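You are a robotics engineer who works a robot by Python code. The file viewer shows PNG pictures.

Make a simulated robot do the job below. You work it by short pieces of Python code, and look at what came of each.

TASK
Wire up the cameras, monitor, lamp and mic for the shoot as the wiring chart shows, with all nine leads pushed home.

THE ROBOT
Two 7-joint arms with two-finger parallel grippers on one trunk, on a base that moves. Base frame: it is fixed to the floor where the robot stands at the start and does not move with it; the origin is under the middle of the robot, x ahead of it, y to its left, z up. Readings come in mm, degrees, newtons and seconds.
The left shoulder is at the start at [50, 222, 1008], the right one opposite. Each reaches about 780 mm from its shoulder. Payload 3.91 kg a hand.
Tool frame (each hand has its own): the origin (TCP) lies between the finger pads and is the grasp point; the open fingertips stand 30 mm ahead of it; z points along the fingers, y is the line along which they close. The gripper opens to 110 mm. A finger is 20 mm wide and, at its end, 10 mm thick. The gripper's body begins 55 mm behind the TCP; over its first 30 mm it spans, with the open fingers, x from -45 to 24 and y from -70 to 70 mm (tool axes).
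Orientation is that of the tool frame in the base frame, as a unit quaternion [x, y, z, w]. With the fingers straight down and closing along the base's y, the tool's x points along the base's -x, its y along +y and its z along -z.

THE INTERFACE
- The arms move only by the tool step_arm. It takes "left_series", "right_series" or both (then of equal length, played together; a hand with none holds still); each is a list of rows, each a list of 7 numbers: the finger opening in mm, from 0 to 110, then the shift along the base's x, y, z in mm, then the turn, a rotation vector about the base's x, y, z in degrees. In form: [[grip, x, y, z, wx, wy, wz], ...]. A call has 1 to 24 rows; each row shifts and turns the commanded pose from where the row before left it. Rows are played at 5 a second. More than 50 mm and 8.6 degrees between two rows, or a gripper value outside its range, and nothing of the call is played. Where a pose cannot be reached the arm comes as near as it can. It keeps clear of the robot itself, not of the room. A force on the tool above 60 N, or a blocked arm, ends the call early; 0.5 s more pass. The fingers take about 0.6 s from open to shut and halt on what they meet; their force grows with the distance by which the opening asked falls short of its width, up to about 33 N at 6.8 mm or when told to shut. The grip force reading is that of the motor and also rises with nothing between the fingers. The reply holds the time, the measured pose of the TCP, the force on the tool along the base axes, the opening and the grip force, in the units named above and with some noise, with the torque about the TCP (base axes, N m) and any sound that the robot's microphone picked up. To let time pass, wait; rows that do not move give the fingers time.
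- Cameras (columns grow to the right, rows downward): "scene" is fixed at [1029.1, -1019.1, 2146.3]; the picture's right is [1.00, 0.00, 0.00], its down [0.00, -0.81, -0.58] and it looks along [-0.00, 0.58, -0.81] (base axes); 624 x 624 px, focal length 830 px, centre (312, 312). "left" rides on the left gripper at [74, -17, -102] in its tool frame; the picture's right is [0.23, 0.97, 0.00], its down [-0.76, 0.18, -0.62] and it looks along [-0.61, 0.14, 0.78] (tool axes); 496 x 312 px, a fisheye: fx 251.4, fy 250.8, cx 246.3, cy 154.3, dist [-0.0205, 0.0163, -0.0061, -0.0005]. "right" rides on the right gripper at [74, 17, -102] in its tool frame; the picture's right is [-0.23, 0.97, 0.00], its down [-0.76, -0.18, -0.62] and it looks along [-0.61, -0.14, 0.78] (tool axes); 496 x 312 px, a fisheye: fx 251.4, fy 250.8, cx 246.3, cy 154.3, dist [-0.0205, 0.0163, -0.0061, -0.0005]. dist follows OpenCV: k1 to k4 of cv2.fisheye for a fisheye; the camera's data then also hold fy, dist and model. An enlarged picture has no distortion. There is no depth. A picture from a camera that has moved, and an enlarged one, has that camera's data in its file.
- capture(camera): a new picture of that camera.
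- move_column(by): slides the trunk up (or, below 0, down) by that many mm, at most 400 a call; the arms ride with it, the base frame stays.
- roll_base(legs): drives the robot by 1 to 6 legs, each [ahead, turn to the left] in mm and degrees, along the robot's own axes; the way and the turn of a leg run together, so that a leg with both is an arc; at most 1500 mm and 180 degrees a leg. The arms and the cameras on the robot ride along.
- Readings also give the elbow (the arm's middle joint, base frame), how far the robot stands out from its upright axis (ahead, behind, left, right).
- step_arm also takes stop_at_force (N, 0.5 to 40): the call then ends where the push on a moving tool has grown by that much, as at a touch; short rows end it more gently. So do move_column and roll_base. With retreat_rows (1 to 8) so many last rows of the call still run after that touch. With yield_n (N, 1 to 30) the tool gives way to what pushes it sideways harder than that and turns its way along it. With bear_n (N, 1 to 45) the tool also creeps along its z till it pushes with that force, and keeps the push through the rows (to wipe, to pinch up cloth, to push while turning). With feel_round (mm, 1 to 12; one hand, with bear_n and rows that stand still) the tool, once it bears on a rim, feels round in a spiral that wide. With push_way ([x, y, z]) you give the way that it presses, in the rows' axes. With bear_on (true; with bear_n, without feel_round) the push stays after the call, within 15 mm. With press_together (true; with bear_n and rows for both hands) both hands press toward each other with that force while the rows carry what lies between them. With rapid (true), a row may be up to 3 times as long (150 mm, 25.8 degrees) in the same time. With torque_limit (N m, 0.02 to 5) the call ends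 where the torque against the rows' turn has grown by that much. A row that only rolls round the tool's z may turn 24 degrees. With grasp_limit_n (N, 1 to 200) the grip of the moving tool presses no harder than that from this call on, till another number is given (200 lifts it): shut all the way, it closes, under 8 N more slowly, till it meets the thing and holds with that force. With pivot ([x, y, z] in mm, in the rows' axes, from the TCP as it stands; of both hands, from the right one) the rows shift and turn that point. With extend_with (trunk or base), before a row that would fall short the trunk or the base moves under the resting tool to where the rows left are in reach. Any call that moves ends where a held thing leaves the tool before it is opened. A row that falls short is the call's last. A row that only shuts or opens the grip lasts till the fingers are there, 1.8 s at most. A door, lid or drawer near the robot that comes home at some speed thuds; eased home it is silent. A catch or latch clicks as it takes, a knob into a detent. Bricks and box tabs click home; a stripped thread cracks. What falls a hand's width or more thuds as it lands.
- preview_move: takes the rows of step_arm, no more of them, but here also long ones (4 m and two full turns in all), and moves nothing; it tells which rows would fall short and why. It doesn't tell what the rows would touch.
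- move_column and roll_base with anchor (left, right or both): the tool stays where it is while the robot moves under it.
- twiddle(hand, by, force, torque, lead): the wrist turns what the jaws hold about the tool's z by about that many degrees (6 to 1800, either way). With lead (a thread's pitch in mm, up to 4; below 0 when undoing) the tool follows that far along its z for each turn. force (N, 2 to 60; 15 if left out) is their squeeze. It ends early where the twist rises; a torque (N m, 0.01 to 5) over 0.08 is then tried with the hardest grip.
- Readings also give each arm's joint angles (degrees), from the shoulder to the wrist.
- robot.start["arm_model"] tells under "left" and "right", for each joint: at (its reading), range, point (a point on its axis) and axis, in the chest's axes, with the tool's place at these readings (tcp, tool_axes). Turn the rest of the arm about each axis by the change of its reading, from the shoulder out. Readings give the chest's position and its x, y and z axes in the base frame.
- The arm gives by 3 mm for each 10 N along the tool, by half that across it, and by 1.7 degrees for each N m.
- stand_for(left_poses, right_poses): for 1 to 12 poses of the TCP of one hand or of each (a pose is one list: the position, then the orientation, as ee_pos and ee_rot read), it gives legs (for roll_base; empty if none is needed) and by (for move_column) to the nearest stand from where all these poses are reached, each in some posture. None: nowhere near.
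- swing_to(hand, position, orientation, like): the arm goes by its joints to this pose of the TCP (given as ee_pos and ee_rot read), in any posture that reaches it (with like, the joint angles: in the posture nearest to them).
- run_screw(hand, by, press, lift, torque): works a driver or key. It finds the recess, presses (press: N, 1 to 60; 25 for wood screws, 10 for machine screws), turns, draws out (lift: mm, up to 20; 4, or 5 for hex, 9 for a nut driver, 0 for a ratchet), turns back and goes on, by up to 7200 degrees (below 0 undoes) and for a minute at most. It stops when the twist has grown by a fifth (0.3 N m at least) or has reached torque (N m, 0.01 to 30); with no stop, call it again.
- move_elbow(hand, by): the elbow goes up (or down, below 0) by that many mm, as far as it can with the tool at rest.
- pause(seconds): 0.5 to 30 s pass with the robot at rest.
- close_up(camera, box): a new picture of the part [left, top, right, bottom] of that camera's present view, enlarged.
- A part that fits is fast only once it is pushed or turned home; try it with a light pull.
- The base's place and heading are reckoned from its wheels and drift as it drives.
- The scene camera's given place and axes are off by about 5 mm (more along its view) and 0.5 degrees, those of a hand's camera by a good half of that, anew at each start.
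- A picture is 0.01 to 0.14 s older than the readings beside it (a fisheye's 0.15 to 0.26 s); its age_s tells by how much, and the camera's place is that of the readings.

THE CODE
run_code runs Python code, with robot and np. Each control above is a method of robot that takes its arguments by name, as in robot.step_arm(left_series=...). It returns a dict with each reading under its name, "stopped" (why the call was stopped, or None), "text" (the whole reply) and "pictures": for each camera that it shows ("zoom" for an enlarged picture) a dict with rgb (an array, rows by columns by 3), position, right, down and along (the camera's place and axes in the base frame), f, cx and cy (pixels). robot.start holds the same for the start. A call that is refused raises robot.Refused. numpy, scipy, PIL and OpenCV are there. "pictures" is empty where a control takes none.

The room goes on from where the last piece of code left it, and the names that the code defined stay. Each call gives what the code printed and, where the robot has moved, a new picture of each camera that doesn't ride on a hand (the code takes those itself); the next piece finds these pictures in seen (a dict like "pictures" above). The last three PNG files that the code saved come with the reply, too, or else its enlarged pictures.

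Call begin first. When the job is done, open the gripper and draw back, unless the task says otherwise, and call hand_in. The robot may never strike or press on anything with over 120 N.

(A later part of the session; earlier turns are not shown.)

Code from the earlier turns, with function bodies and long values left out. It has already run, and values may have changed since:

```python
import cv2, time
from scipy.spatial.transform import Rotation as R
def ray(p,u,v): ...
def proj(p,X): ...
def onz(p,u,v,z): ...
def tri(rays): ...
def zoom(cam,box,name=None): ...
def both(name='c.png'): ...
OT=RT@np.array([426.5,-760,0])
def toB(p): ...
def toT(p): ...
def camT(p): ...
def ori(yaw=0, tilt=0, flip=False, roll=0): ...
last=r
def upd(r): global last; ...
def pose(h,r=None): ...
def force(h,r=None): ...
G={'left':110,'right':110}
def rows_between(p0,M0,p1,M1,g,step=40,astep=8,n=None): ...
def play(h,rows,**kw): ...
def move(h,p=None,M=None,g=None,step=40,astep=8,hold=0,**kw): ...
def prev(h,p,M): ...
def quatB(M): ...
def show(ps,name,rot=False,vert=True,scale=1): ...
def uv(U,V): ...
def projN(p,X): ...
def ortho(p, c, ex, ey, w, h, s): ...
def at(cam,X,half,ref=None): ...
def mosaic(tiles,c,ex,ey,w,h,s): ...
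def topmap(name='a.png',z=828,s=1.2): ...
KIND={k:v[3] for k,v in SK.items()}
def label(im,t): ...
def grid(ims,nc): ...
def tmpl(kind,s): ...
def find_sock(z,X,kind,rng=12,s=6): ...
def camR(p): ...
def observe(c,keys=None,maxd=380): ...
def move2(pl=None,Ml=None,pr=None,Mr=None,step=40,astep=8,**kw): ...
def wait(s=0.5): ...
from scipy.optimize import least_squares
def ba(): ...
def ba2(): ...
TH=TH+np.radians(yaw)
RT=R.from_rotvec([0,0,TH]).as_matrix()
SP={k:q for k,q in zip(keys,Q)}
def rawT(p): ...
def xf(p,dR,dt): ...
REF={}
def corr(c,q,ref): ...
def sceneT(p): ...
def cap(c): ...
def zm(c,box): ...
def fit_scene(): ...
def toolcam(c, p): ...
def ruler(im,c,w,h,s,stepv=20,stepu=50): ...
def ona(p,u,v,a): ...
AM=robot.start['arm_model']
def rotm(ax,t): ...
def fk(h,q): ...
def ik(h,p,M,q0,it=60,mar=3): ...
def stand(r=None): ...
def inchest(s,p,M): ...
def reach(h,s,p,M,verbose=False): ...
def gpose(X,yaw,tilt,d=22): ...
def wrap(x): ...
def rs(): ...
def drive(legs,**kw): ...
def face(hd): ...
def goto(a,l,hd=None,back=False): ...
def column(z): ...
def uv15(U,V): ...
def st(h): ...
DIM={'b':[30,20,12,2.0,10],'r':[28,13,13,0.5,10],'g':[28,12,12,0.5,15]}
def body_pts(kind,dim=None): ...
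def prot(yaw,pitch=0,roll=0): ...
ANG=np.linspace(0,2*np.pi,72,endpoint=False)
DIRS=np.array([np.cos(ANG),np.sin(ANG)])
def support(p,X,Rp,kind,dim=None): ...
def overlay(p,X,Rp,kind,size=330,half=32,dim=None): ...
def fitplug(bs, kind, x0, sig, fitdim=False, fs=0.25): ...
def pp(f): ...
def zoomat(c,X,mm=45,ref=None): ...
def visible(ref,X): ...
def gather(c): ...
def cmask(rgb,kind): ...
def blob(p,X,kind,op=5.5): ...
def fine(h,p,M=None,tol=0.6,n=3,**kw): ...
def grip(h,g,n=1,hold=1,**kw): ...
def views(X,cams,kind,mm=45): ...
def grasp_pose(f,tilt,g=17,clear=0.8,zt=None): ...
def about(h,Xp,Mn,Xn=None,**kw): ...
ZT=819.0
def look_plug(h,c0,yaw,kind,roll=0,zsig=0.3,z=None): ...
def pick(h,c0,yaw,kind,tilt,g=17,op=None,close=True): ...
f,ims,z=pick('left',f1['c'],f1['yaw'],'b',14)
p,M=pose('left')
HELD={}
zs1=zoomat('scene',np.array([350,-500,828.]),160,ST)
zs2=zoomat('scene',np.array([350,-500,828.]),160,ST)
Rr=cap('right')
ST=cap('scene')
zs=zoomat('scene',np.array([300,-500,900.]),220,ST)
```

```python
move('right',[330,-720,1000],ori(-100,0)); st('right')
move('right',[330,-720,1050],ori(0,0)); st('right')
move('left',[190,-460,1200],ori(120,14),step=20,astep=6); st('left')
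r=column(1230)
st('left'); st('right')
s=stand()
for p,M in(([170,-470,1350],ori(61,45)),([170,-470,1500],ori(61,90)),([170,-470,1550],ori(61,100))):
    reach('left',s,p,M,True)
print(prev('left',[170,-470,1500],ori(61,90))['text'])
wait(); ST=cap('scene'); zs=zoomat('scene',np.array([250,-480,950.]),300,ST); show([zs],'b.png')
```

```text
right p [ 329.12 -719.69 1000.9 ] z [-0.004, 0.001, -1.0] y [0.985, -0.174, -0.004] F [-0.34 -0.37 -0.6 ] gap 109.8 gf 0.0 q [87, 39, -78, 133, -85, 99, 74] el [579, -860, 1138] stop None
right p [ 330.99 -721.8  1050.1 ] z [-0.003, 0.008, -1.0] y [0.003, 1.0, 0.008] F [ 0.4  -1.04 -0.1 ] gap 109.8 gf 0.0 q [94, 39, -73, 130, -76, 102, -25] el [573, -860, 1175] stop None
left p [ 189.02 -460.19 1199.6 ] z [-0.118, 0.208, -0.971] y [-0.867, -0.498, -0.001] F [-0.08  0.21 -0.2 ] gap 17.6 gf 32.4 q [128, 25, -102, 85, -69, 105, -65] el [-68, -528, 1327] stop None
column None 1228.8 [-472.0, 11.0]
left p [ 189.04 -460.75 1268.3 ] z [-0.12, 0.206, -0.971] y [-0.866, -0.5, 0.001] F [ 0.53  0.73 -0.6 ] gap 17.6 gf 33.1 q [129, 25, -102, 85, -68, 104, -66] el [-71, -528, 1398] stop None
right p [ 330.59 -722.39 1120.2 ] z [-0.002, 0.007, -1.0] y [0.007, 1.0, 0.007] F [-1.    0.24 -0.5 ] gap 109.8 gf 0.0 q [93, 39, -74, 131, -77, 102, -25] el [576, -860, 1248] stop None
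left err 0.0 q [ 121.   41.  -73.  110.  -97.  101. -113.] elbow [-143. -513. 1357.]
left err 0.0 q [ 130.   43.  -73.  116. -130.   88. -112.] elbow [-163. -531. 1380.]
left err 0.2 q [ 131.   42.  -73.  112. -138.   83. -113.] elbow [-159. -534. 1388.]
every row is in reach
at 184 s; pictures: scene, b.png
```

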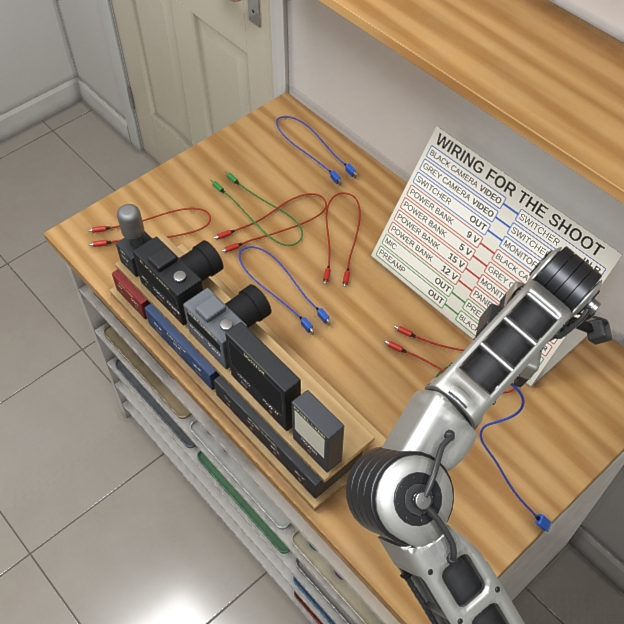

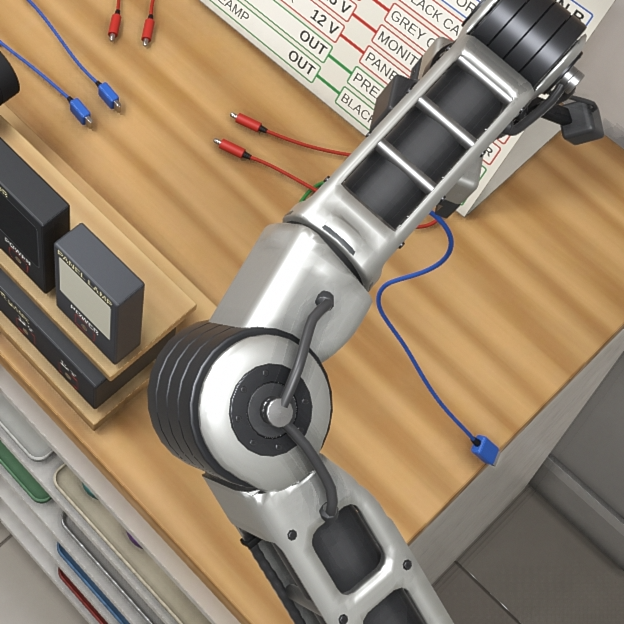

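```python
move('left',[210,-520,1400],ori(80,50),step=12,astep=4); st('left')
move('left',[190,-500,1540],ori(61,95),step=12,astep=4); st('left')
wait(3)
move('right',[330,-740,1040],ori(90,50,flip=False)); wait(1); st('right')
Rr=cap('right'); ST=cap('scene'); zs=zoomat('scene',np.array([200,-500,1150.]),350,ST)
show([Rr],'a.png',rot=True,scale=2); show([zs],'b.png')
```

```text
left p [ 211.39 -521.87 1399.2 ] z [0.137, 0.757, -0.639] y [-0.984, 0.179, 0.002] F [-0.11  0.77  0.  ] gap 17.6 gf 32.9 q [148, 22, -97, 99, -85, 99, -92] el [-88, -597, 1469] stop None
left p [ 188.45 -501.76 1541.3 ] z [0.481, 0.872, 0.092] y [-0.875, 0.484, -0.005] F [ 0.63  0.1  -0.4 ] gap 17.6 gf 32.8 q [152, 38, -94, 112, -124, 78, -101] el [-168, -592, 1450] stop None
right p [ 329.52 -726.82 1095.1 ] z [0.157, 0.254, -0.954] y [-0.459, 0.874, 0.157] F [ 0.51 -0.33 -0.2 ] gap 109.8 gf 0.0 q [95, 38, -82, 144, -95, 99, -41] el [579, -860, 1253] stop None
at 196 s; pictures: scene, a.png, b.png
```

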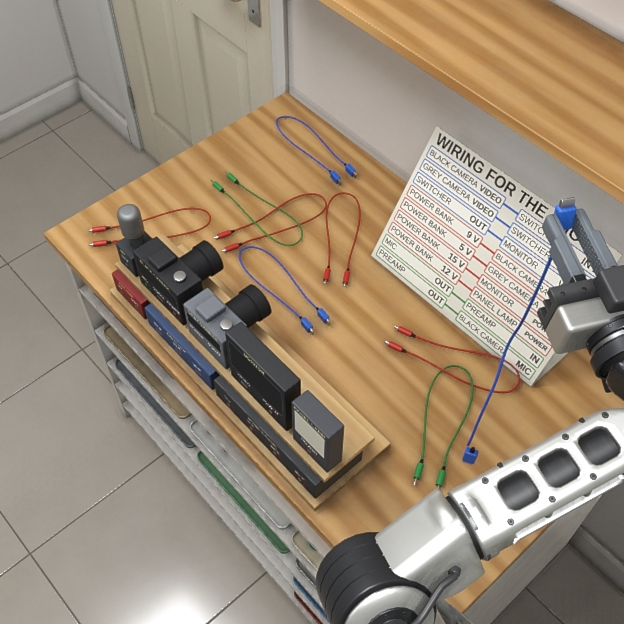

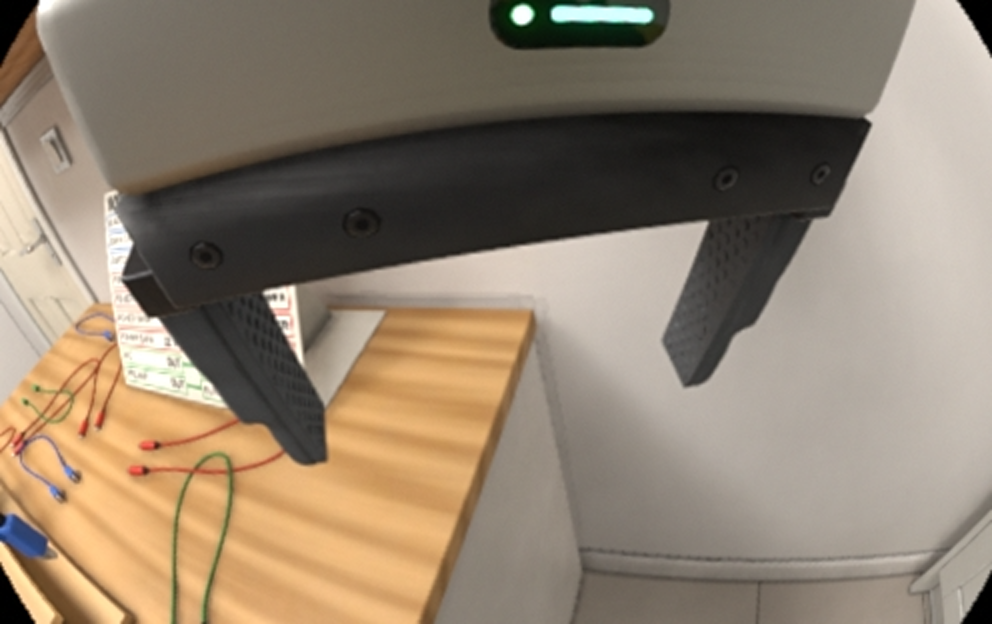

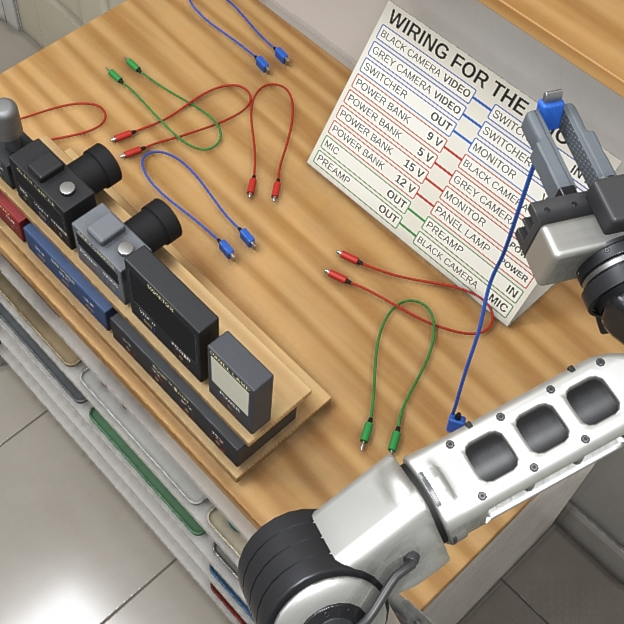

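```python
move('right',[400,-660,1100],ori(61,10)); st('right')
out=[]
for i in range(10):
    wait(0.5); ST=cap('scene'); m=cmask(ST['rgb'],'b')[400:500,430:510].astype(np.uint8); m=cv2.morphologyEx(m,cv2.MORPH_OPEN,np.ones((6,6),np.uint8)); ys,xs=np.nonzero(m)
    out.append((last['clock'],round(xs.mean(),1) if len(xs) else None,round(ys.mean(),1) if len(xs) else None,len(xs)))
print(out)
```

```text
right p [ 402.16 -659.36 1099.8 ] z [0.085, 0.147, -0.985] y [-0.877, 0.481, -0.003] F [ 0.47  0.52 -0.1 ] gap 109.8 gf 0.1 q [95, 45, -83, 122, -91, 95, -103] el [590, -890, 1251] stop None
[(200.8, np.float64(64.9), np.float64(49.8), 155), (201.6, np.float64(33.3), np.float64(40.9), 160), (202.4, np.float64(59.8), np.float64(60.3), 169), (203.2, np.float64(53.1), np.float64(42.9), 155), (204.1, np.float64(38.6), np.float64(47.7), 167), (204.9, np.float64(65.8), np.float64(56.9), 167), (205.7, np.float64(40.5), np.float64(40.0), 159), (206.5, np.float64(53.8), np.float64(57.1), 167), (207.3, np.float64(58.4), np.float64(48.3), 157), (208.2, np.float64(39.4), np.float64(44.4), 164)]
at 208 s; pictures: scene
```

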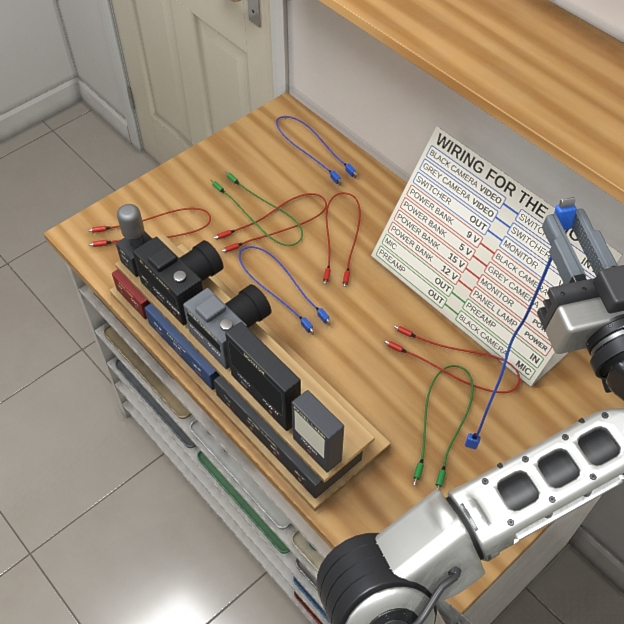

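```python
t0=time.time()
move('right',[370,-670,1130],ori(61,10)); st('right')
face(0); s=rs(); drive([[-640-s[0],0]]); goto(-640,-20,0)
st('left'); st('right'); print(time.time()-t0)
wait(); L=cap('left'); Rr=cap('right'); show([L,Rr],'a.png',rot=True,scale=1.5)
```

```text
right p [ 369.78 -670.83 1130.9 ] z [0.082, 0.155, -0.985] y [-0.874, 0.486, 0.004] F [ 0.09 -0.35 -0.4 ] gap 109.8 gf 0.1 q [99, 41, -79, 125, -85, 98, -96] el [578, -873, 1267] stop None
drive None [  87.59 -925.87    0.33] [451.0, 293.0, 449.0, 466.0]
drive None [-640.83 -932.77    0.33] [450.0, 293.0, 448.0, 466.0]
drive None [-630.61  -14.5    -0.87] [451.0, 293.0, 448.0, 467.0]
left p [-211.5    99.67 1541.  ] z [0.996, -0.011, 0.091] y [0.012, 1.0, -0.006] F [ 0.28  0.01 -0.7 ] gap 17.6 gf 32.9 q [152, 38, -94, 111, -124, 78, -102] el [-461, 374, 1446] stop None
right p [-273.92 -139.55 1129.9 ] z [0.176, 0.001, -0.984] y [0.013, 1.0, 0.003] F [ 0.88 -0.67  0.4 ] gap 109.8 gf 0.0 q [98, 41, -79, 125, -85, 98, -96] el [-351, -423, 1264] stop None
93.35914015769958
at 246 s; pictures: scene, a.png
```

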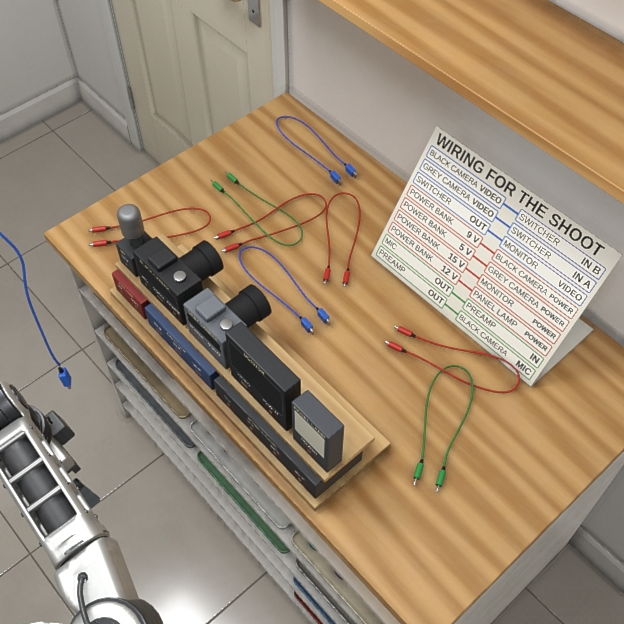

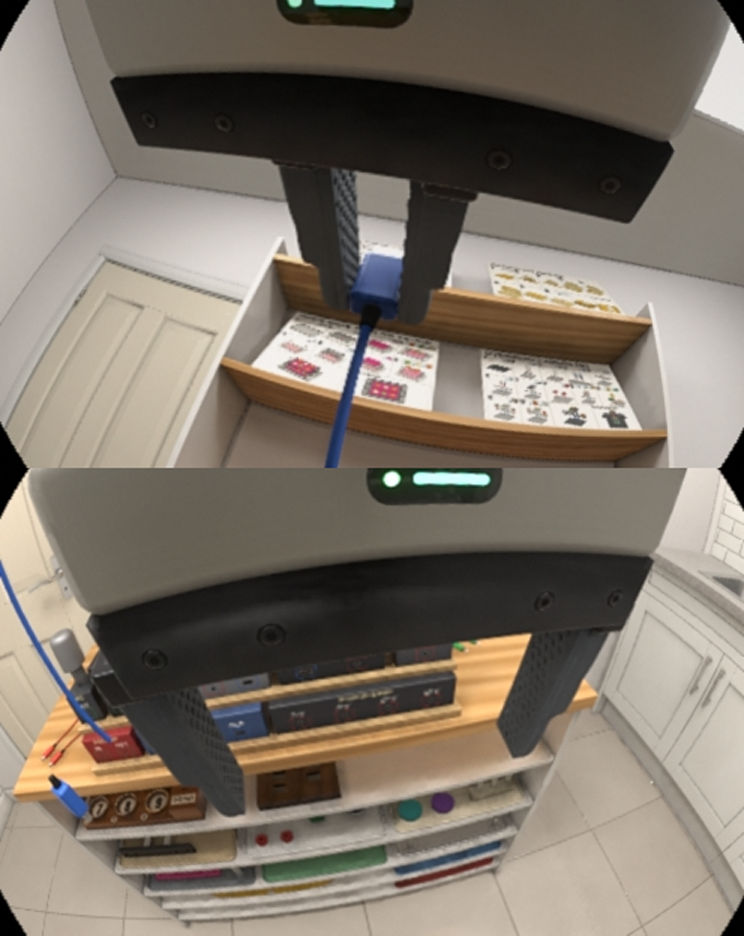

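```python
USED=set()
def sock_obs(c,ks=None,rng=22,maxd=520,thr=0.72,nmax=6):
    ref=cap(c); out=[]; cand=[]
    for k in ks or SP:
        if k in USED: continue
        X=SP[k]; u,v=proj(ref,X); d=X-ref['position']
        if 30<u<466 and 25<v<170 and np.linalg.norm(d)<maxd and d[0]/np.linalg.norm(d)>0.45: cand.append(k)
    if len(cand)>nmax and ks is None:
        cand.sort(key=lambda k:SP[k][1]); cand=[cand[int(round(i))] for i in np.linspace(0,len(cand)-1,nmax)]
    for k in cand:
        X=SP[k]; z=zoomat(c,X,rng+16,ref); Y,sc,_=find_sock(z,X,KIND[k],rng=rng)
        if sc>thr: dd=Y-z['position']; out.append((k,z['position'].copy(),dd/np.linalg.norm(dd),sc,Y-X))
    return out
def reloc(obs,apply=True,sig=(30,30,0.7,2)):
    global RT,OT,TH
    print([(o[0],round(o[3],2),np.round(o[4][1:],1).tolist()) for o in obs])
    def res(x):
        Rz=rotm([0,0,1],np.radians(x[3]))
        return np.concatenate([np.cross(Rz@SP[k]+x[:3]-o,d)/0.3 for k,o,d,_,_ in obs]+[x/np.array(sig)])
    s=least_squares(res,np.zeros(4),loss='soft_l1'); x=s.x; print('reloc',x,'maxres',round(np.abs(s.fun[:-4]).max()*0.3,2))
    if apply:
        OT=OT+RT@np.array([x[0],x[1],0]); TH=TH+np.radians(x[3]); RT=R.from_rotvec([0,0,TH]).as_matrix()
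    return x
for U,V in[(222,360),(667,437),(275,257),(650,322),(175,465),(672,465),(249,402)]:
    print((U,V),ona(L,*uv15(U,V),430),ona(L,*uv15(U,V),655))
move('right',[-190,-100,1020],ori(0,25)); wait()
ob=sock_obs('right',rng=28); reloc(ob)
show([REF['right']],'a.png',rot=True,scale=1.5)
```

```text
(222, 360) [ 430.    455.53 1688.83] [ 655.    568.94 1759.72]
(667, 437) [ 430.   -595.34 1683.01] [ 655.   -803.31 1752.12]
(275, 257) [ 430.    451.39 1997.64] [ 655.    563.53 2162.96]
(650, 322) [ 430.   -592.18 2017.25] [ 655.   -799.17 2188.57]
(175, 465) [ 430.    456.91 1429.79] [ 655.    570.74 1421.45]
(672, 465) [ 430.   -607.78 1610.44] [ 655.   -819.55 1657.35]
(249, 402) [ 430.    359.56 1619.43] [ 655.    443.61 1669.09]
[('9V', 0.81, [-15.4, 15.8])]
reloc [ 22.13 -20.58   0.02   0.18] maxres 0.0
at 252 s; pictures: scene, a.png
```

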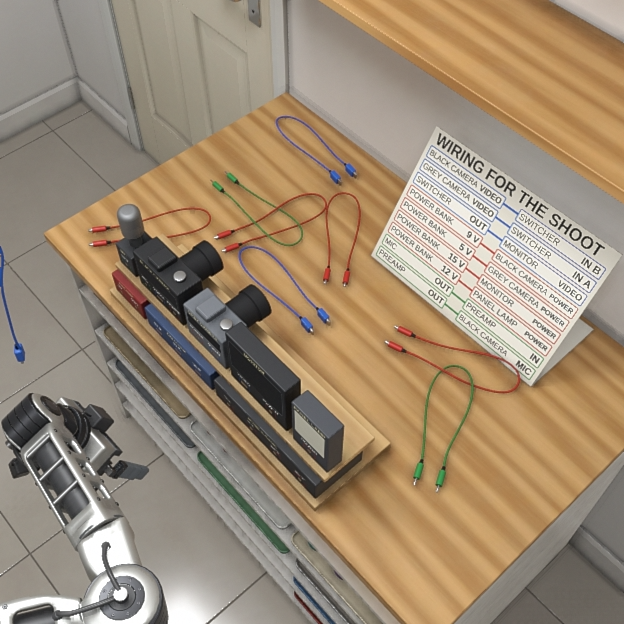

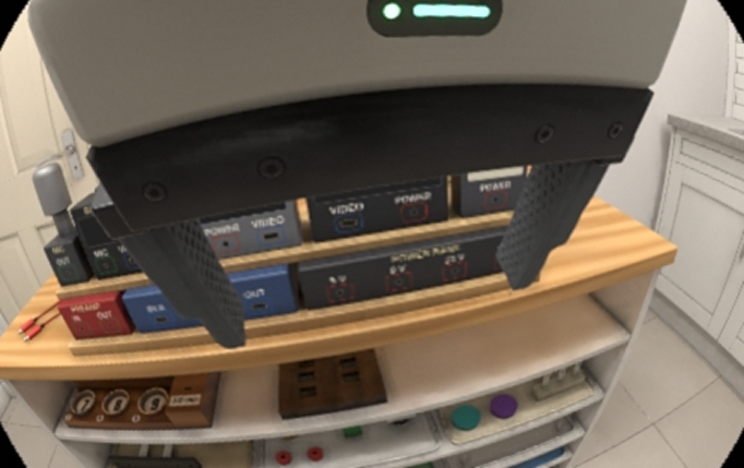

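```python
ob=sock_obs('right',rng=12,nmax=8); reloc(ob); print(rs()); st('left'); st('right')
pl,Ml=pose('left'); Xh=pl+Ml@HELD['left']['X']; print(Xh)
Mg=ori(40,60,flip=True); pg=np.array([Xh[0],Xh[1],950])-100*Mg[:,2]+[0,0,0]
print(pg); reach('right',stand(),pg,Mg,True)
```

```text
[('9V', 0.98, [0.1, 0.1]), ('5V', 0.98, [0.4, 1.5]), ('sOUT', 0.8, [-0.7, 3.4]), ('pOUT', 0.82, [-7.7, 7.7]), ('pIN', 0.8, [-10.5, 8.6])]
reloc [ 3.24  0.49  0.89 -1.8 ] maxres 0.09
[-655.87  -12.99    0.85]
left p [-239.03  113.08 1540.3 ] z [0.996, 0.015, 0.09] y [-0.015, 1.0, -0.007] F [ 0.22  0.87 -0.4 ] gap 17.6 gf 32.8 q [152, 38, -94, 111, -124, 78, -102] el [-498, 379, 1445] stop None
right p [-214.45  -85.9  1020.7 ] z [0.421, 0.017, -0.907] y [-0.03, 1.0, 0.004] F [ 0.22 -0.05 -0.5 ] gap 109.8 gf 0.0 q [86, 33, -92, 116, -120, 84, -95] el [-337, -377, 1210] stop None
[-207.71  113.61 1559.84]
[-274.05   57.94 1000.  ]
right err 18.7 q [ 109.    6. -130.  125. -161.   60.  119.] elbow [-318. -245. 1310.]
at 257 s; pictures: 541_zoom.png, 542_zoom.png, 543_zoom.png
```

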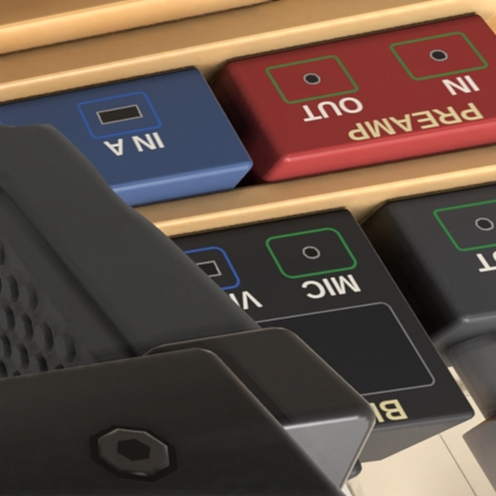

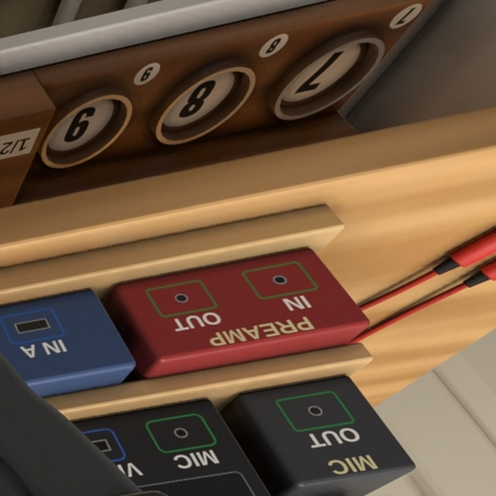

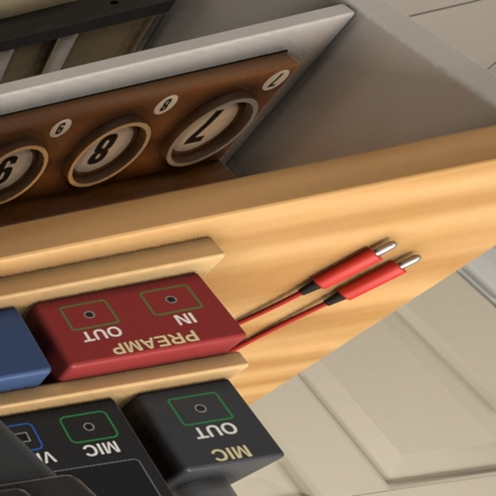

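```python
def ikm(h,s,p,M,seeds=None):
    pc,Mc=inchest(s,p,M); lo,hi=np.array(AM[h]['range']).T; best=None
    for q0 in seeds or [[95,35,-80,90,-85,90,q7] for q7 in(-120,0,120)]+[[30,30,-40,90,-100,40,60],[30,20,-20,90,0,20,0],[50,40,-60,100,-120,50,90]]:
        for mar in(25,12,3):
            q,e=ik(h,pc,Mc,q0,it=40,mar=mar)
            if e<0.5: break
        m=min((q-lo).min(),(hi-q).min()) if e<0.5 else -e
        if best is None or m>best[0]: best=(m,q)
    return best
s=stand(); print(s)
for zc in(1230,1130):
  for yaw in(0,30,60,90):
    for l in(0,110):
        Mg=ori(yaw,62,flip=True); m,q=ikm('right',[s[0],s[1],s[2],zc],np.array([-208,l,960])-22*Mg[:,2],Mg); print(zc,yaw,l,round(m),np.round(q))
```

```text
[-657.61  -12.55    1.1  1225.  ]
1230 0 0 15 [  70.   12. -107.  113.    4. -100.  -72.]
1230 0 110 15 [  69.   -8. -105.   92.    9.  -99.  -73.]
1230 30 0 17 [  91.   22. -130.  122.   -4.  -65.  -64.]
1230 30 110 26 [  87.    3. -121.  107.    7.  -68.  -68.]
1230 60 0 30 [  34.   39.  -58.  114. -132.   35.    1.]
1230 60 110 15 [  41.   20.  -67.  104. -149.   40.   17.]
1230 90 0 51 [ 35.  28. -43.  93. -87.  62. -58.]
1230 90 110 46 [ 64.  23. -87.  85. -65.  31. -56.]
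1130 0 0 17 [ 101.    8. -113.  122. -147.   97.  122.]
1130 0 110 13 [  91.  -10. -104.  100. -149.  101.  112.]
1130 30 0 13 [ 117.   19. -133.  131.   13.  -60.  -56.]
1130 30 110 25 [ 109.    2. -119.  115.   25.  -65.  -64.]
1130 60 0 22 [  65.   47.  -77.  122. -129.   35.   25.]
1130 60 110 23 [  54.   21.  -66.  112. -141.   52.   24.]
1130 90 0 43 [ 68.  43. -74. 101. -62.  45. -51.]
1130 90 110 48 [ 73.  25. -81.  93. -72.  37. -39.]
at 257 s; pictures: none, as the robot has not moved
```

```python
Mg=ori(90,62,flip=True); pg=np.array([Xh[0],Xh[1]-100,975]); print(prev('right',pg,Mg)['text'])
move('right',pg,Mg,astep=7); st('right')
t0=time.time(); wait(10); print(time.time()-t0)
def track(c,kind,n=5,dt=0.5):
    out=[]
    for i in range(n):
        wait(dt); p=cap(c); m=cv2.morphologyEx(cmask(p['rgb'],kind).astype(np.uint8),cv2.MORPH_OPEN,np.ones((7,7),np.uint8)); n_,lab,stt,cen=cv2.connectedComponentsWithStats(m)
        if n_>1: j=1+np.argmax(stt[1:,4]); out.append(np.r_[last['clock'],cen[j],stt[j,4]])
    return np.array(out),p
o_,p=track('right','b'); print(o_)
show([p],'a.png',scale=2)
```

```text
every row is in reach
right p [-207.77   11.17  977.8 ] z [-0.001, 0.881, -0.473] y [1.0, 0.0, -0.002] F [ 0.71 -1.01 -0.2 ] gap 109.8 gf 0.2 q [51, 33, -66, 92, -75, 46, -56] el [-390, -376, 1069] stop None
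20.164347171783447
[[ 273.9   449.73  107.94 4270.  ]
 [ 274.4   449.48  107.64 4304.  ]
 [ 274.9   449.52  107.73 4283.  ]
 [ 275.4   449.39  107.54 4300.  ]
 [ 275.9   449.46  107.6  4301.  ]]
at 276 s; pictures: scene, a.png
```

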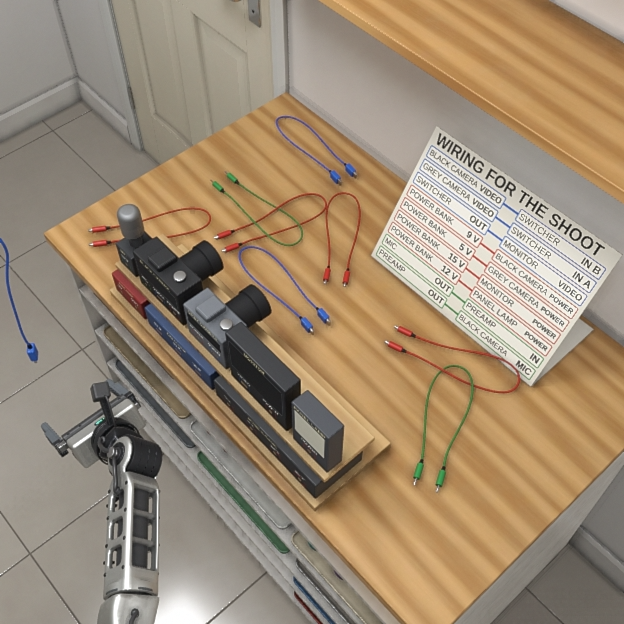

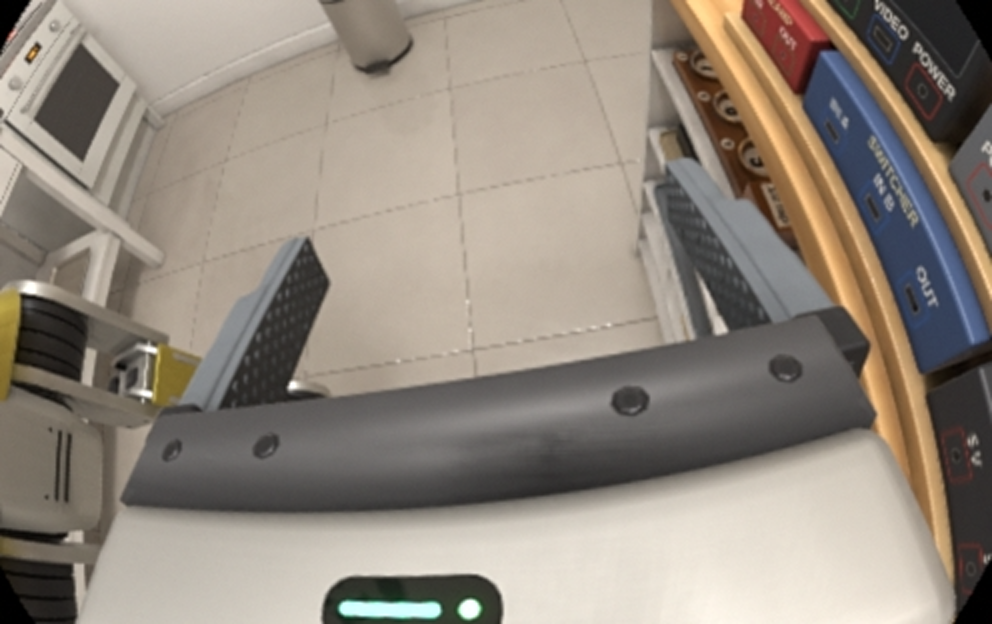

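```python
ST=cap('scene')
X,e=tri([ray(ST,32,351),(Xh,np.array([0,0,1.]))]); print(X,e)
Xp=np.array([Xh[0],Xh[1],X[2]])
move('right',Xp+[0,-60,70],Mg); wait(5); st('right')
p=cap('right'); show([p],'a.png',scale=2); print(proj(p,Xp))
ST=cap('scene'); show([zoomat('scene',Xp,60,ST)],'b.png')
```

```text
[-213.49  114.63 1044.89] [5.87 5.87]
right p [-208.47   54.94 1114.4 ] z [-0.001, 0.881, -0.473] y [1.0, 0.0, -0.002] F [-0.8  -0.63  0.3 ] gap 109.8 gf 0.1 q [68, 29, -66, 98, -77, 50, -33] el [-346, -355, 1134] stop None
[255.76 116.17]
at 282 s; pictures: scene, a.png, b.png
```

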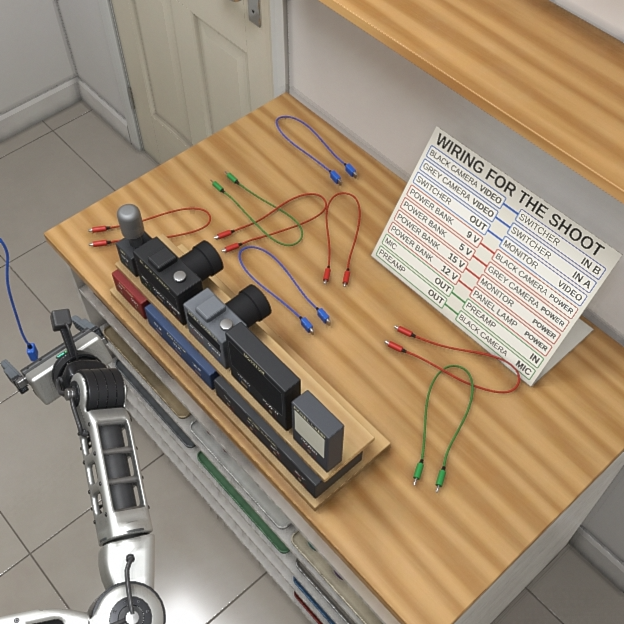

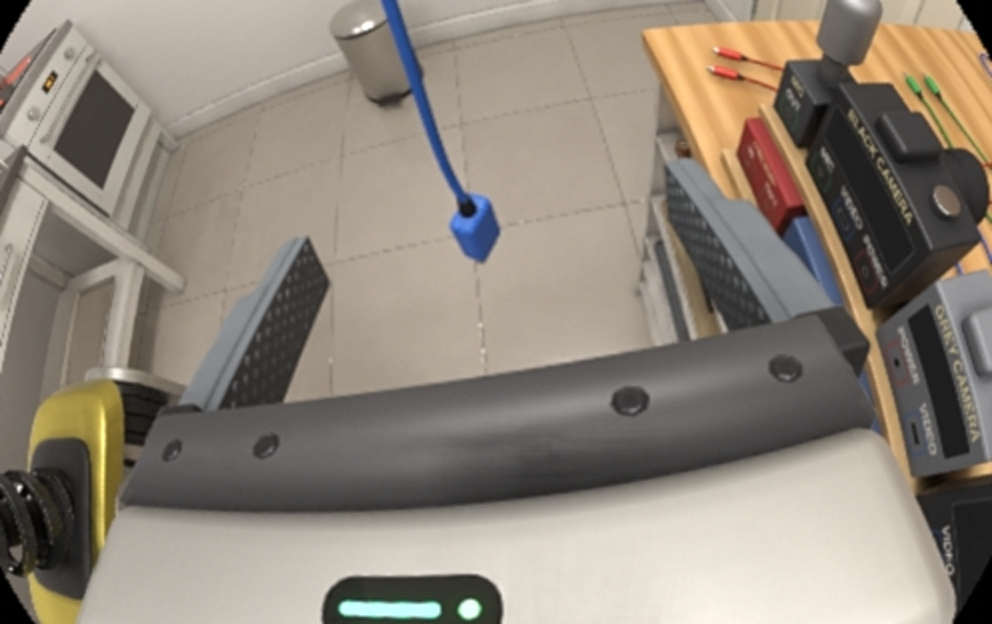

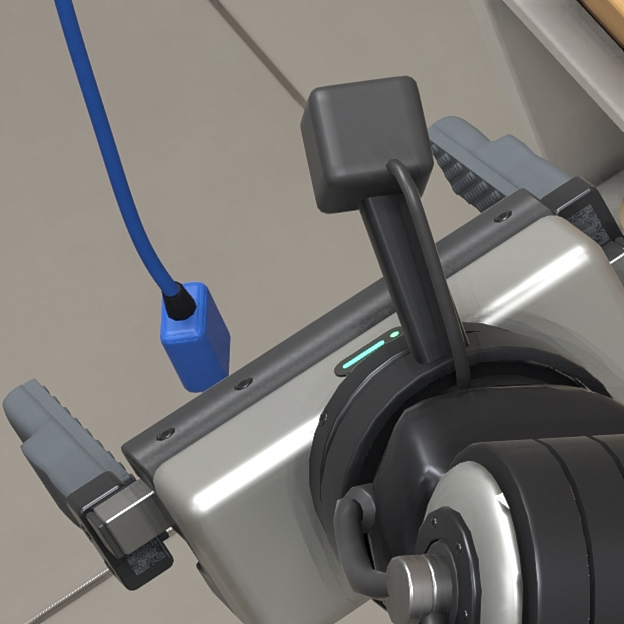

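```python
def fit2(bs,kind,c0,R0,sp=(20,20,20),sr=(60,20,20),fs=0.25,starts=(0,)):
    c0=np.array(c0,float); Lb=DIM[kind][0]; best=None
    def un(x):
        Rp=R0@R.from_rotvec([0,x[4],x[5]],degrees=True).as_matrix()@rotm([1,0,0],np.radians(x[3])); return c0+x[:3]+Rp[:,0]*Lb/2,Rp
    def res(x):
        X,Rp=un(x); return np.concatenate([(support(b['p'],X,Rp,kind)-b['h'])/b['sc']/fs*b.get('w',1) for b in bs]+[x[:3]/np.array(sp),x[3:]/np.array(sr)])
    for s0 in starts:
        s=least_squares(res,[0,0,0,s0,0,0]); s=least_squares(res,s.x,loss='cauchy')
        if best is None or s.cost<best.cost: best=s
    s=best; X,Rp=un(s.x); n=len(ANG)*len(bs)
    f=dict(c=c0+s.x[:3],X=X,R=Rp,rms=float(np.sqrt((s.fun[:n]**2).mean())*fs),med=float(np.median(np.abs(s.fun[:n]))*fs),kind=kind)
    print('fit c',f['c'],'ax',np.round(Rp[:,0],3),'wide',np.round(Rp[:,1],3),'rms',round(f['rms'],2),'med',round(f['med'],2)); return f
def ov(bs,f): return [overlay(b['p'],f['X'],f['R'],f['kind']) for b in bs]
wait(2)
X0,e=tri([ray(ST,32,351),ray(p,238,114)]); print(X0,e)
bs=views(X0,['right','scene'],'b')
fh=fit2(bs,'b',X0,prot(0,-90),starts=(-60,0,60))
b2=views(X0,['right'],'b'); fh2=fit2(b2,'b',fh['c'],fh['R'])
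show([grid(ov(bs,fh)+ov(b2,fh2),3)],'b.png')
```

```text
[-220.59  111.69 1053.22] [1.83 1.83]
fit c [-219.89  112.89 1045.68] ax [ 0.02  0.12 -0.99] wide [0.6  0.8  0.11] rms 2.59 med 1.0
fit c [-222.41  118.71 1045.44] ax [-0.01 -0.01 -1.  ] wide [ 0.55  0.84 -0.01] rms 0.1 med 0.06
at 284 s; pictures: scene, b.png
```

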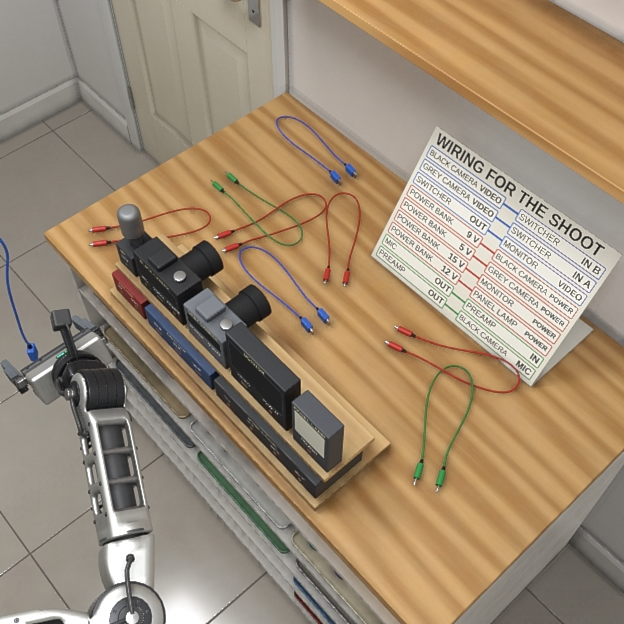

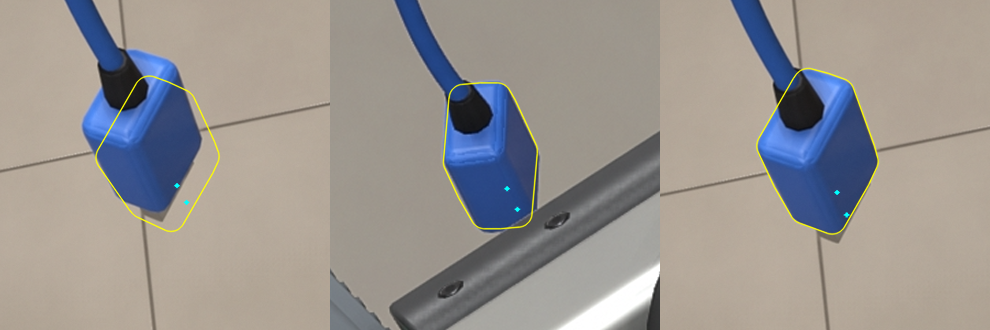

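```python
def held(h):
    p,M=pose(h); return p+M@HELD[h]['X'],M@HELD[h]['R']
Xh,_=held('left'); pl,Ml=pose('left')
Mn=rotm([0,0,1],np.radians(-55))@Ml
print(prev('left',Xh-Mn@HELD['left']['X'],Mn)['text'])
about('left',Xh,Mn,astep=2.3); st('left')
wait(8)
for i in range(3):
    wait(0.5); b2=views(fh2['c'],['right'],'b'); fh=fit2(b2,'b',fh2['c'],prot(0,-90),starts=(-90,-45,0,45))
show([grid(ov(b2,fh),1)],'b.png')
```

```text
every row is in reach
left p [-227.43  139.25 1540.5 ] z [0.587, -0.805, 0.09] y [0.808, 0.589, -0.007] F [-0.33 -0.38  0.  ] gap 17.6 gf 33.1 q [108, 53, -50, 99, -73, 45, -172] el [-438, 446, 1300] stop None
fit c [-217.32  127.99 1044.8 ] ax [-0.   -0.01 -1.  ] wide [-1.   -0.04  0.  ] rms 0.06 med 0.03
fit c [-217.34  128.03 1044.77] ax [-0.   -0.01 -1.  ] wide [-1.   -0.04  0.  ] rms 0.06 med 0.03
fit c [-217.3   128.02 1044.78] ax [-0.   -0.01 -1.  ] wide [-1.   -0.04  0.  ] rms 0.06 med 0.03
at 299 s; pictures: scene, b.png
```

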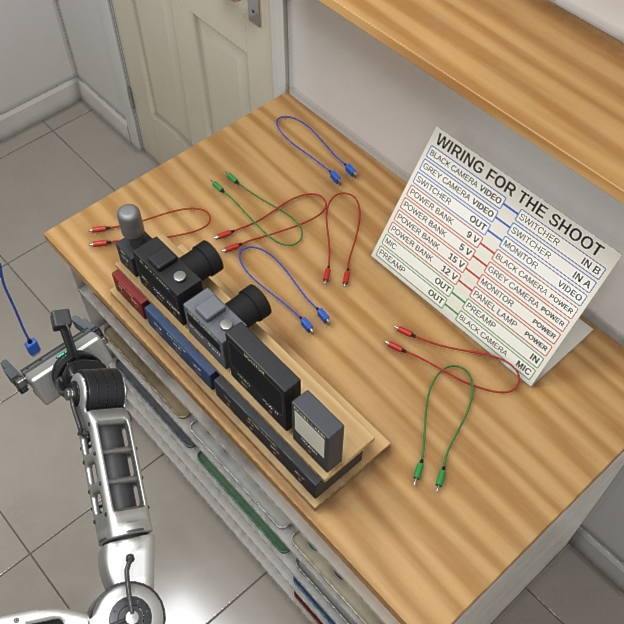

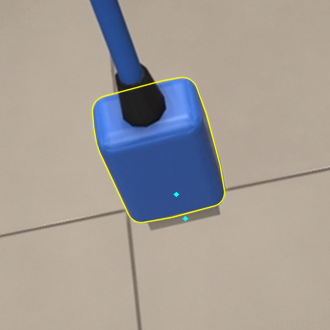

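```python
def inhand_nom(tilt,g,d):
    t=np.radians(tilt); ax=np.array([-np.cos(t),0,np.sin(t)]); y=np.array([0,1.,0])
    return np.array([0,0,30-d])+g*ax,np.array([ax,y,np.cross(ax,y)]).T
def air_pose(h,f,tilt,g,d):
    Xi,Ri=inhand_nom(tilt,g,d); _,M0=pose(h); ax=f['R'][:,0]
    y=f['R'][:,1] if f['kind']=='b' else M0[:,1]
    y=y-ax*(y@ax); y=y/np.linalg.norm(y)*np.sign(y@M0[:,1])
    M=np.array([ax,y,np.cross(ax,y)]).T@Ri.T
    return f['X']-M@Xi,M
def air_grab(h,f,tilt,g=18,d=7):
    k=f['kind']; p,M=air_pose(h,f,tilt,g,d); G[h]=70
    fine(h,p-30*M[:,2]+[0,0,8],M); wait(0.5); b=views(f['c'],[h],k); f=fit2(b,k,f['c'],f['R'],sp=(8,8,8),sr=(10,5,5)); ims=ov(b,f)
    p,M=air_pose(h,f,tilt,g,d); fine(h,p,M,step=10); wait(0.5); b=views(f['c'],[h],k); f=fit2(b,k,f['c'],f['R'],sp=(3,3,3),sr=(10,5,5)); ims+=ov(b,f)
    p,M=air_pose(h,f,tilt,g,d); G[h]=40; fine(h,p,M,step=5)
    grip(h,24 if k=='b' else 17,n=3,hold=0); grip(h,0,hold=2,grasp_limit_n=8); grip(h,0,hold=2,grasp_limit_n=200); wait(0.5); st(h)
    Xi,Ri=inhand_nom(tilt,g,d); HELD[h]=dict(kind=k,X=Xi,R=Ri)
    return ims
def refit_held(h,sp=(2,1.5,2),sr=(3,3,1)):
    H=HELD[h]; k=H['kind']; X,Rp=held(h); ref=cap(h); z=toolcam(h,zoomat(h,X-10*Rp[:,0],40,ref)); c=H['X']-14*H['R'][:,0]
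    b=blob(z,c,k); f=fit2([b],k,c,H['R'],sp=sp,sr=sr); f['b']=b
    print('in hand X',f['X'],'tilt',round(np.degrees(np.arctan2(f['R'][2,0],-f['R'][0,0])),1)); return f
ims=air_grab('right',fh,28)
fr=refit_held('right'); fl=refit_held('left'); print(HELD)
show([grid(ims+ov([fr['b']],fr)+ov([fl['b']],fl),4)],'b.png')
```

```text
fit c [-217.04  125.4  1046.39] ax [-0.   -0.02 -1.  ] wide [-1.   -0.04  0.  ] rms 0.06 med 0.04
fit c [-218.09  125.99 1046.14] ax [-0.   -0.01 -1.  ] wide [-1.   -0.04  0.  ] rms 0.06 med 0.03
right p [-215.95  105.86 1060.6 ] z [-0.033, 0.879, -0.475] y [0.999, 0.037, -0.002] F [-0.2  -0.23  0.1 ] gap 18.2 gf 29.9 q [64, 20, -71, 92, -82, 46, -37] el [-340, -314, 1112] stop None
fit c [-0.53 -1.76 27.91] ax [-0.86 -0.05  0.51] wide [-0.03  1.    0.05] rms 0.8 med 0.14
in hand X [-12.54  -2.48  35.07] tilt 30.8
fit c [-4.54  0.04 30.57] ax [-0.95  0.11  0.28] wide [ 0.07  0.99 -0.15] rms 0.43 med 0.14
in hand X [-17.9    1.56  34.48] tilt 16.3
{'left': {'kind': 'b', 'X': array([-16.65,  -0.06,  32.95]), 'R': array([[-0.97,  0.  , -0.24],
       [ 0.  ,  1.  , -0.  ],
       [ 0.24, -0.  , -0.97]])}, 'right': {'kind': 'b', 'X': array([-15.89,   0.  ,  31.45]), 'R': array([[-0.88,  0.  , -0.47],
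       [ 0.  ,  1.  ,  0.  ],
       [ 0.47,  0.  , -0.88]])}}
at 310 s; pictures: scene, b.png
```

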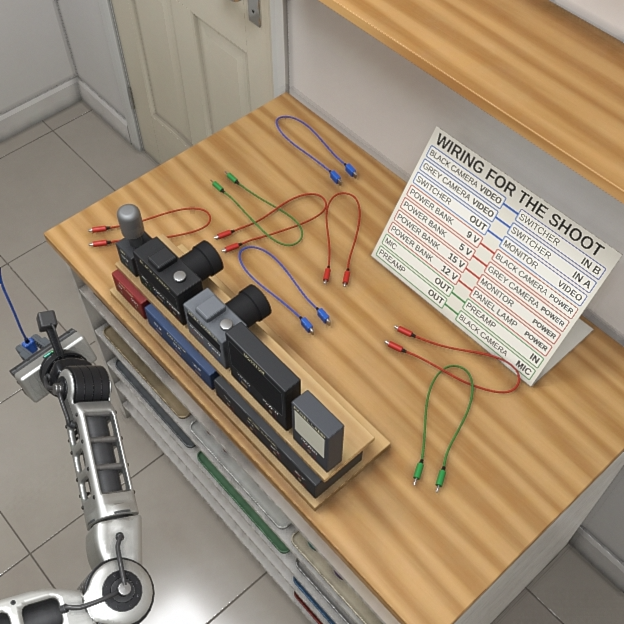

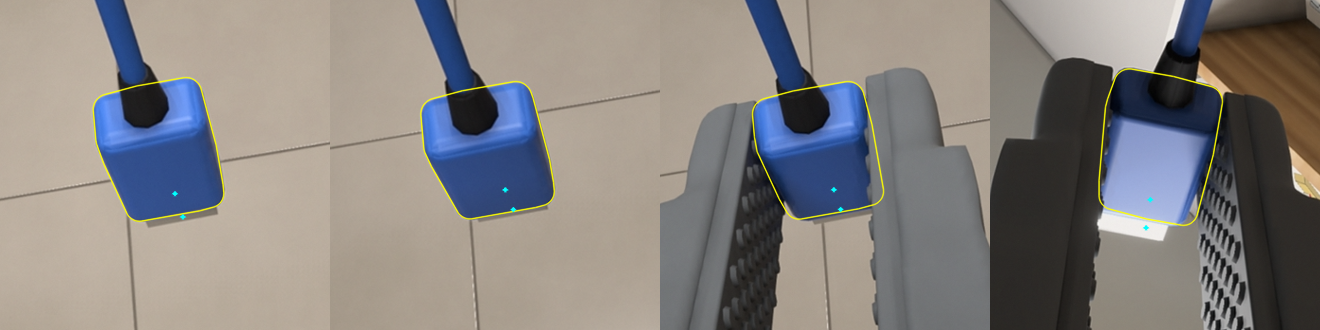

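```python
def refit_held(h,sp=(2,2,2),sr=(0.5,2,0.3),b=None,occ=70):
    H=HELD[h]; k=H['kind']; c=H['X']-14*H['R'][:,0]
    if b is None:
        X,Rp=held(h); ref=cap(h); z=toolcam(h,zoomat(h,X-10*Rp[:,0],40,ref)); b=blob(z,c,k)
    z=b['p']; d=proj(z,c+[0,5 if h=='right' else -5,0])-proj(z,c); d/=np.linalg.norm(d)
    b['w']=((d@DIRS)<np.cos(np.radians(occ))).astype(float)
    f=fit2([b],k,c,H['R'],sp=sp,sr=sr); f['b']=b
    print(h,'in hand X',f['X'],'tilt',round(np.degrees(np.arctan2(f['R'][2,0],-f['R'][0,0])),1)); return f
fr=refit_held('right',b=fr['b']); 
# bring the hands down and turn the plugs to face the rack
pl,Ml=pose('left'); pr,Mr=pose('right')
move('left',[-230,170,1400],ori(-25,65),step=15,astep=4); st('left')
print(prev('right',[-190,-90,1060],ori(0,28))['text'])
move2([-200,160,1200],ori(0,35),[-200,-20,1090],R.from_rotvec(0.5*R.from_matrix(ori(0,28)@Mr.T).as_rotvec()).as_matrix()@Mr,step=15,astep=4); st('left'); st('right')
move2([-170,140,1020],ori(0,14),[-170,-110,1040],ori(0,28),step=15,astep=4); st('left'); st('right')
wait(2)
fl=refit_held('left'); fr2=refit_held('right')
show([grid(ov([fr['b']],fr)+ov([fr2['b']],fr2)+ov([fl['b']],fl),3)],'b.png'); show([REF['left'],REF['right']],'a.png',rot=True,scale=1.5)
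```

```text
fit c [ 0.54 -0.95 25.57] ax [-0.85  0.    0.52] wide [ 0.  1. -0.] rms 0.54 med 0.03
right in hand X [-11.44  -0.93  32.83] tilt 31.2
left p [-228.57  170.72 1399.7 ] z [0.822, -0.386, -0.418] y [0.426, 0.905, 0.003] F [ 0.17 -0.41  0.  ] gap 17.6 gf 32.6 q [118, 60, -66, 117, -94, 73, -140] el [-476, 461, 1313] stop None
every row is in reach
left p [-200.89  158.88 1200.1 ] z [0.57, 0.006, -0.822] y [-0.007, 1.0, 0.003] F [ 0.21  0.09 -0.6 ] gap 17.6 gf 33.0 q [107, 48, -83, 119, -103, 90, -110] el [-414, 420, 1294] stop None
right p [-200.45  -21.54 1091.6 ] z [0.012, 0.42, -0.907] y [0.66, 0.678, 0.323] F [-0.91  0.78  0.2 ] gap 18.2 gf 29.4 q [84, 28, -75, 95, -85, 79, -72] el [-330, -354, 1203] stop None
left p [-169.88  139.56 1020.5 ] z [0.242, -0.005, -0.97] y [-0.002, 1.0, -0.005] F [ 0.6   0.54 -0.8 ] gap 17.6 gf 32.8 q [90, 38, -94, 101, -104, 80, -116] el [-371, 383, 1224] stop None
right p [-170.09 -109.48 1041.5 ] z [0.463, 0.004, -0.886] y [-0.007, 1.0, 0.001] F [ 0.19  0.37 -0.3 ] gap 18.2 gf 29.9 q [89, 35, -93, 110, -119, 81, -101] el [-348, -386, 1222] stop None
fit c [ 0.31 -2.57 18.8 ] ax [-0.99 -0.03  0.09] wide [-0.03  1.    0.  ] rms 0.22 med 0.08
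left in hand X [-13.63  -2.99  20.06] tilt 5.2
fit c [-1.84 -1.9  29.2 ] ax [-0.89 -0.    0.45] wide [0. 1. 0.] rms 0.42 med 0.03
right in hand X [-14.31  -1.91  35.55] tilt 27.0
at 322 s; pictures: scene, b.png, a.png
```

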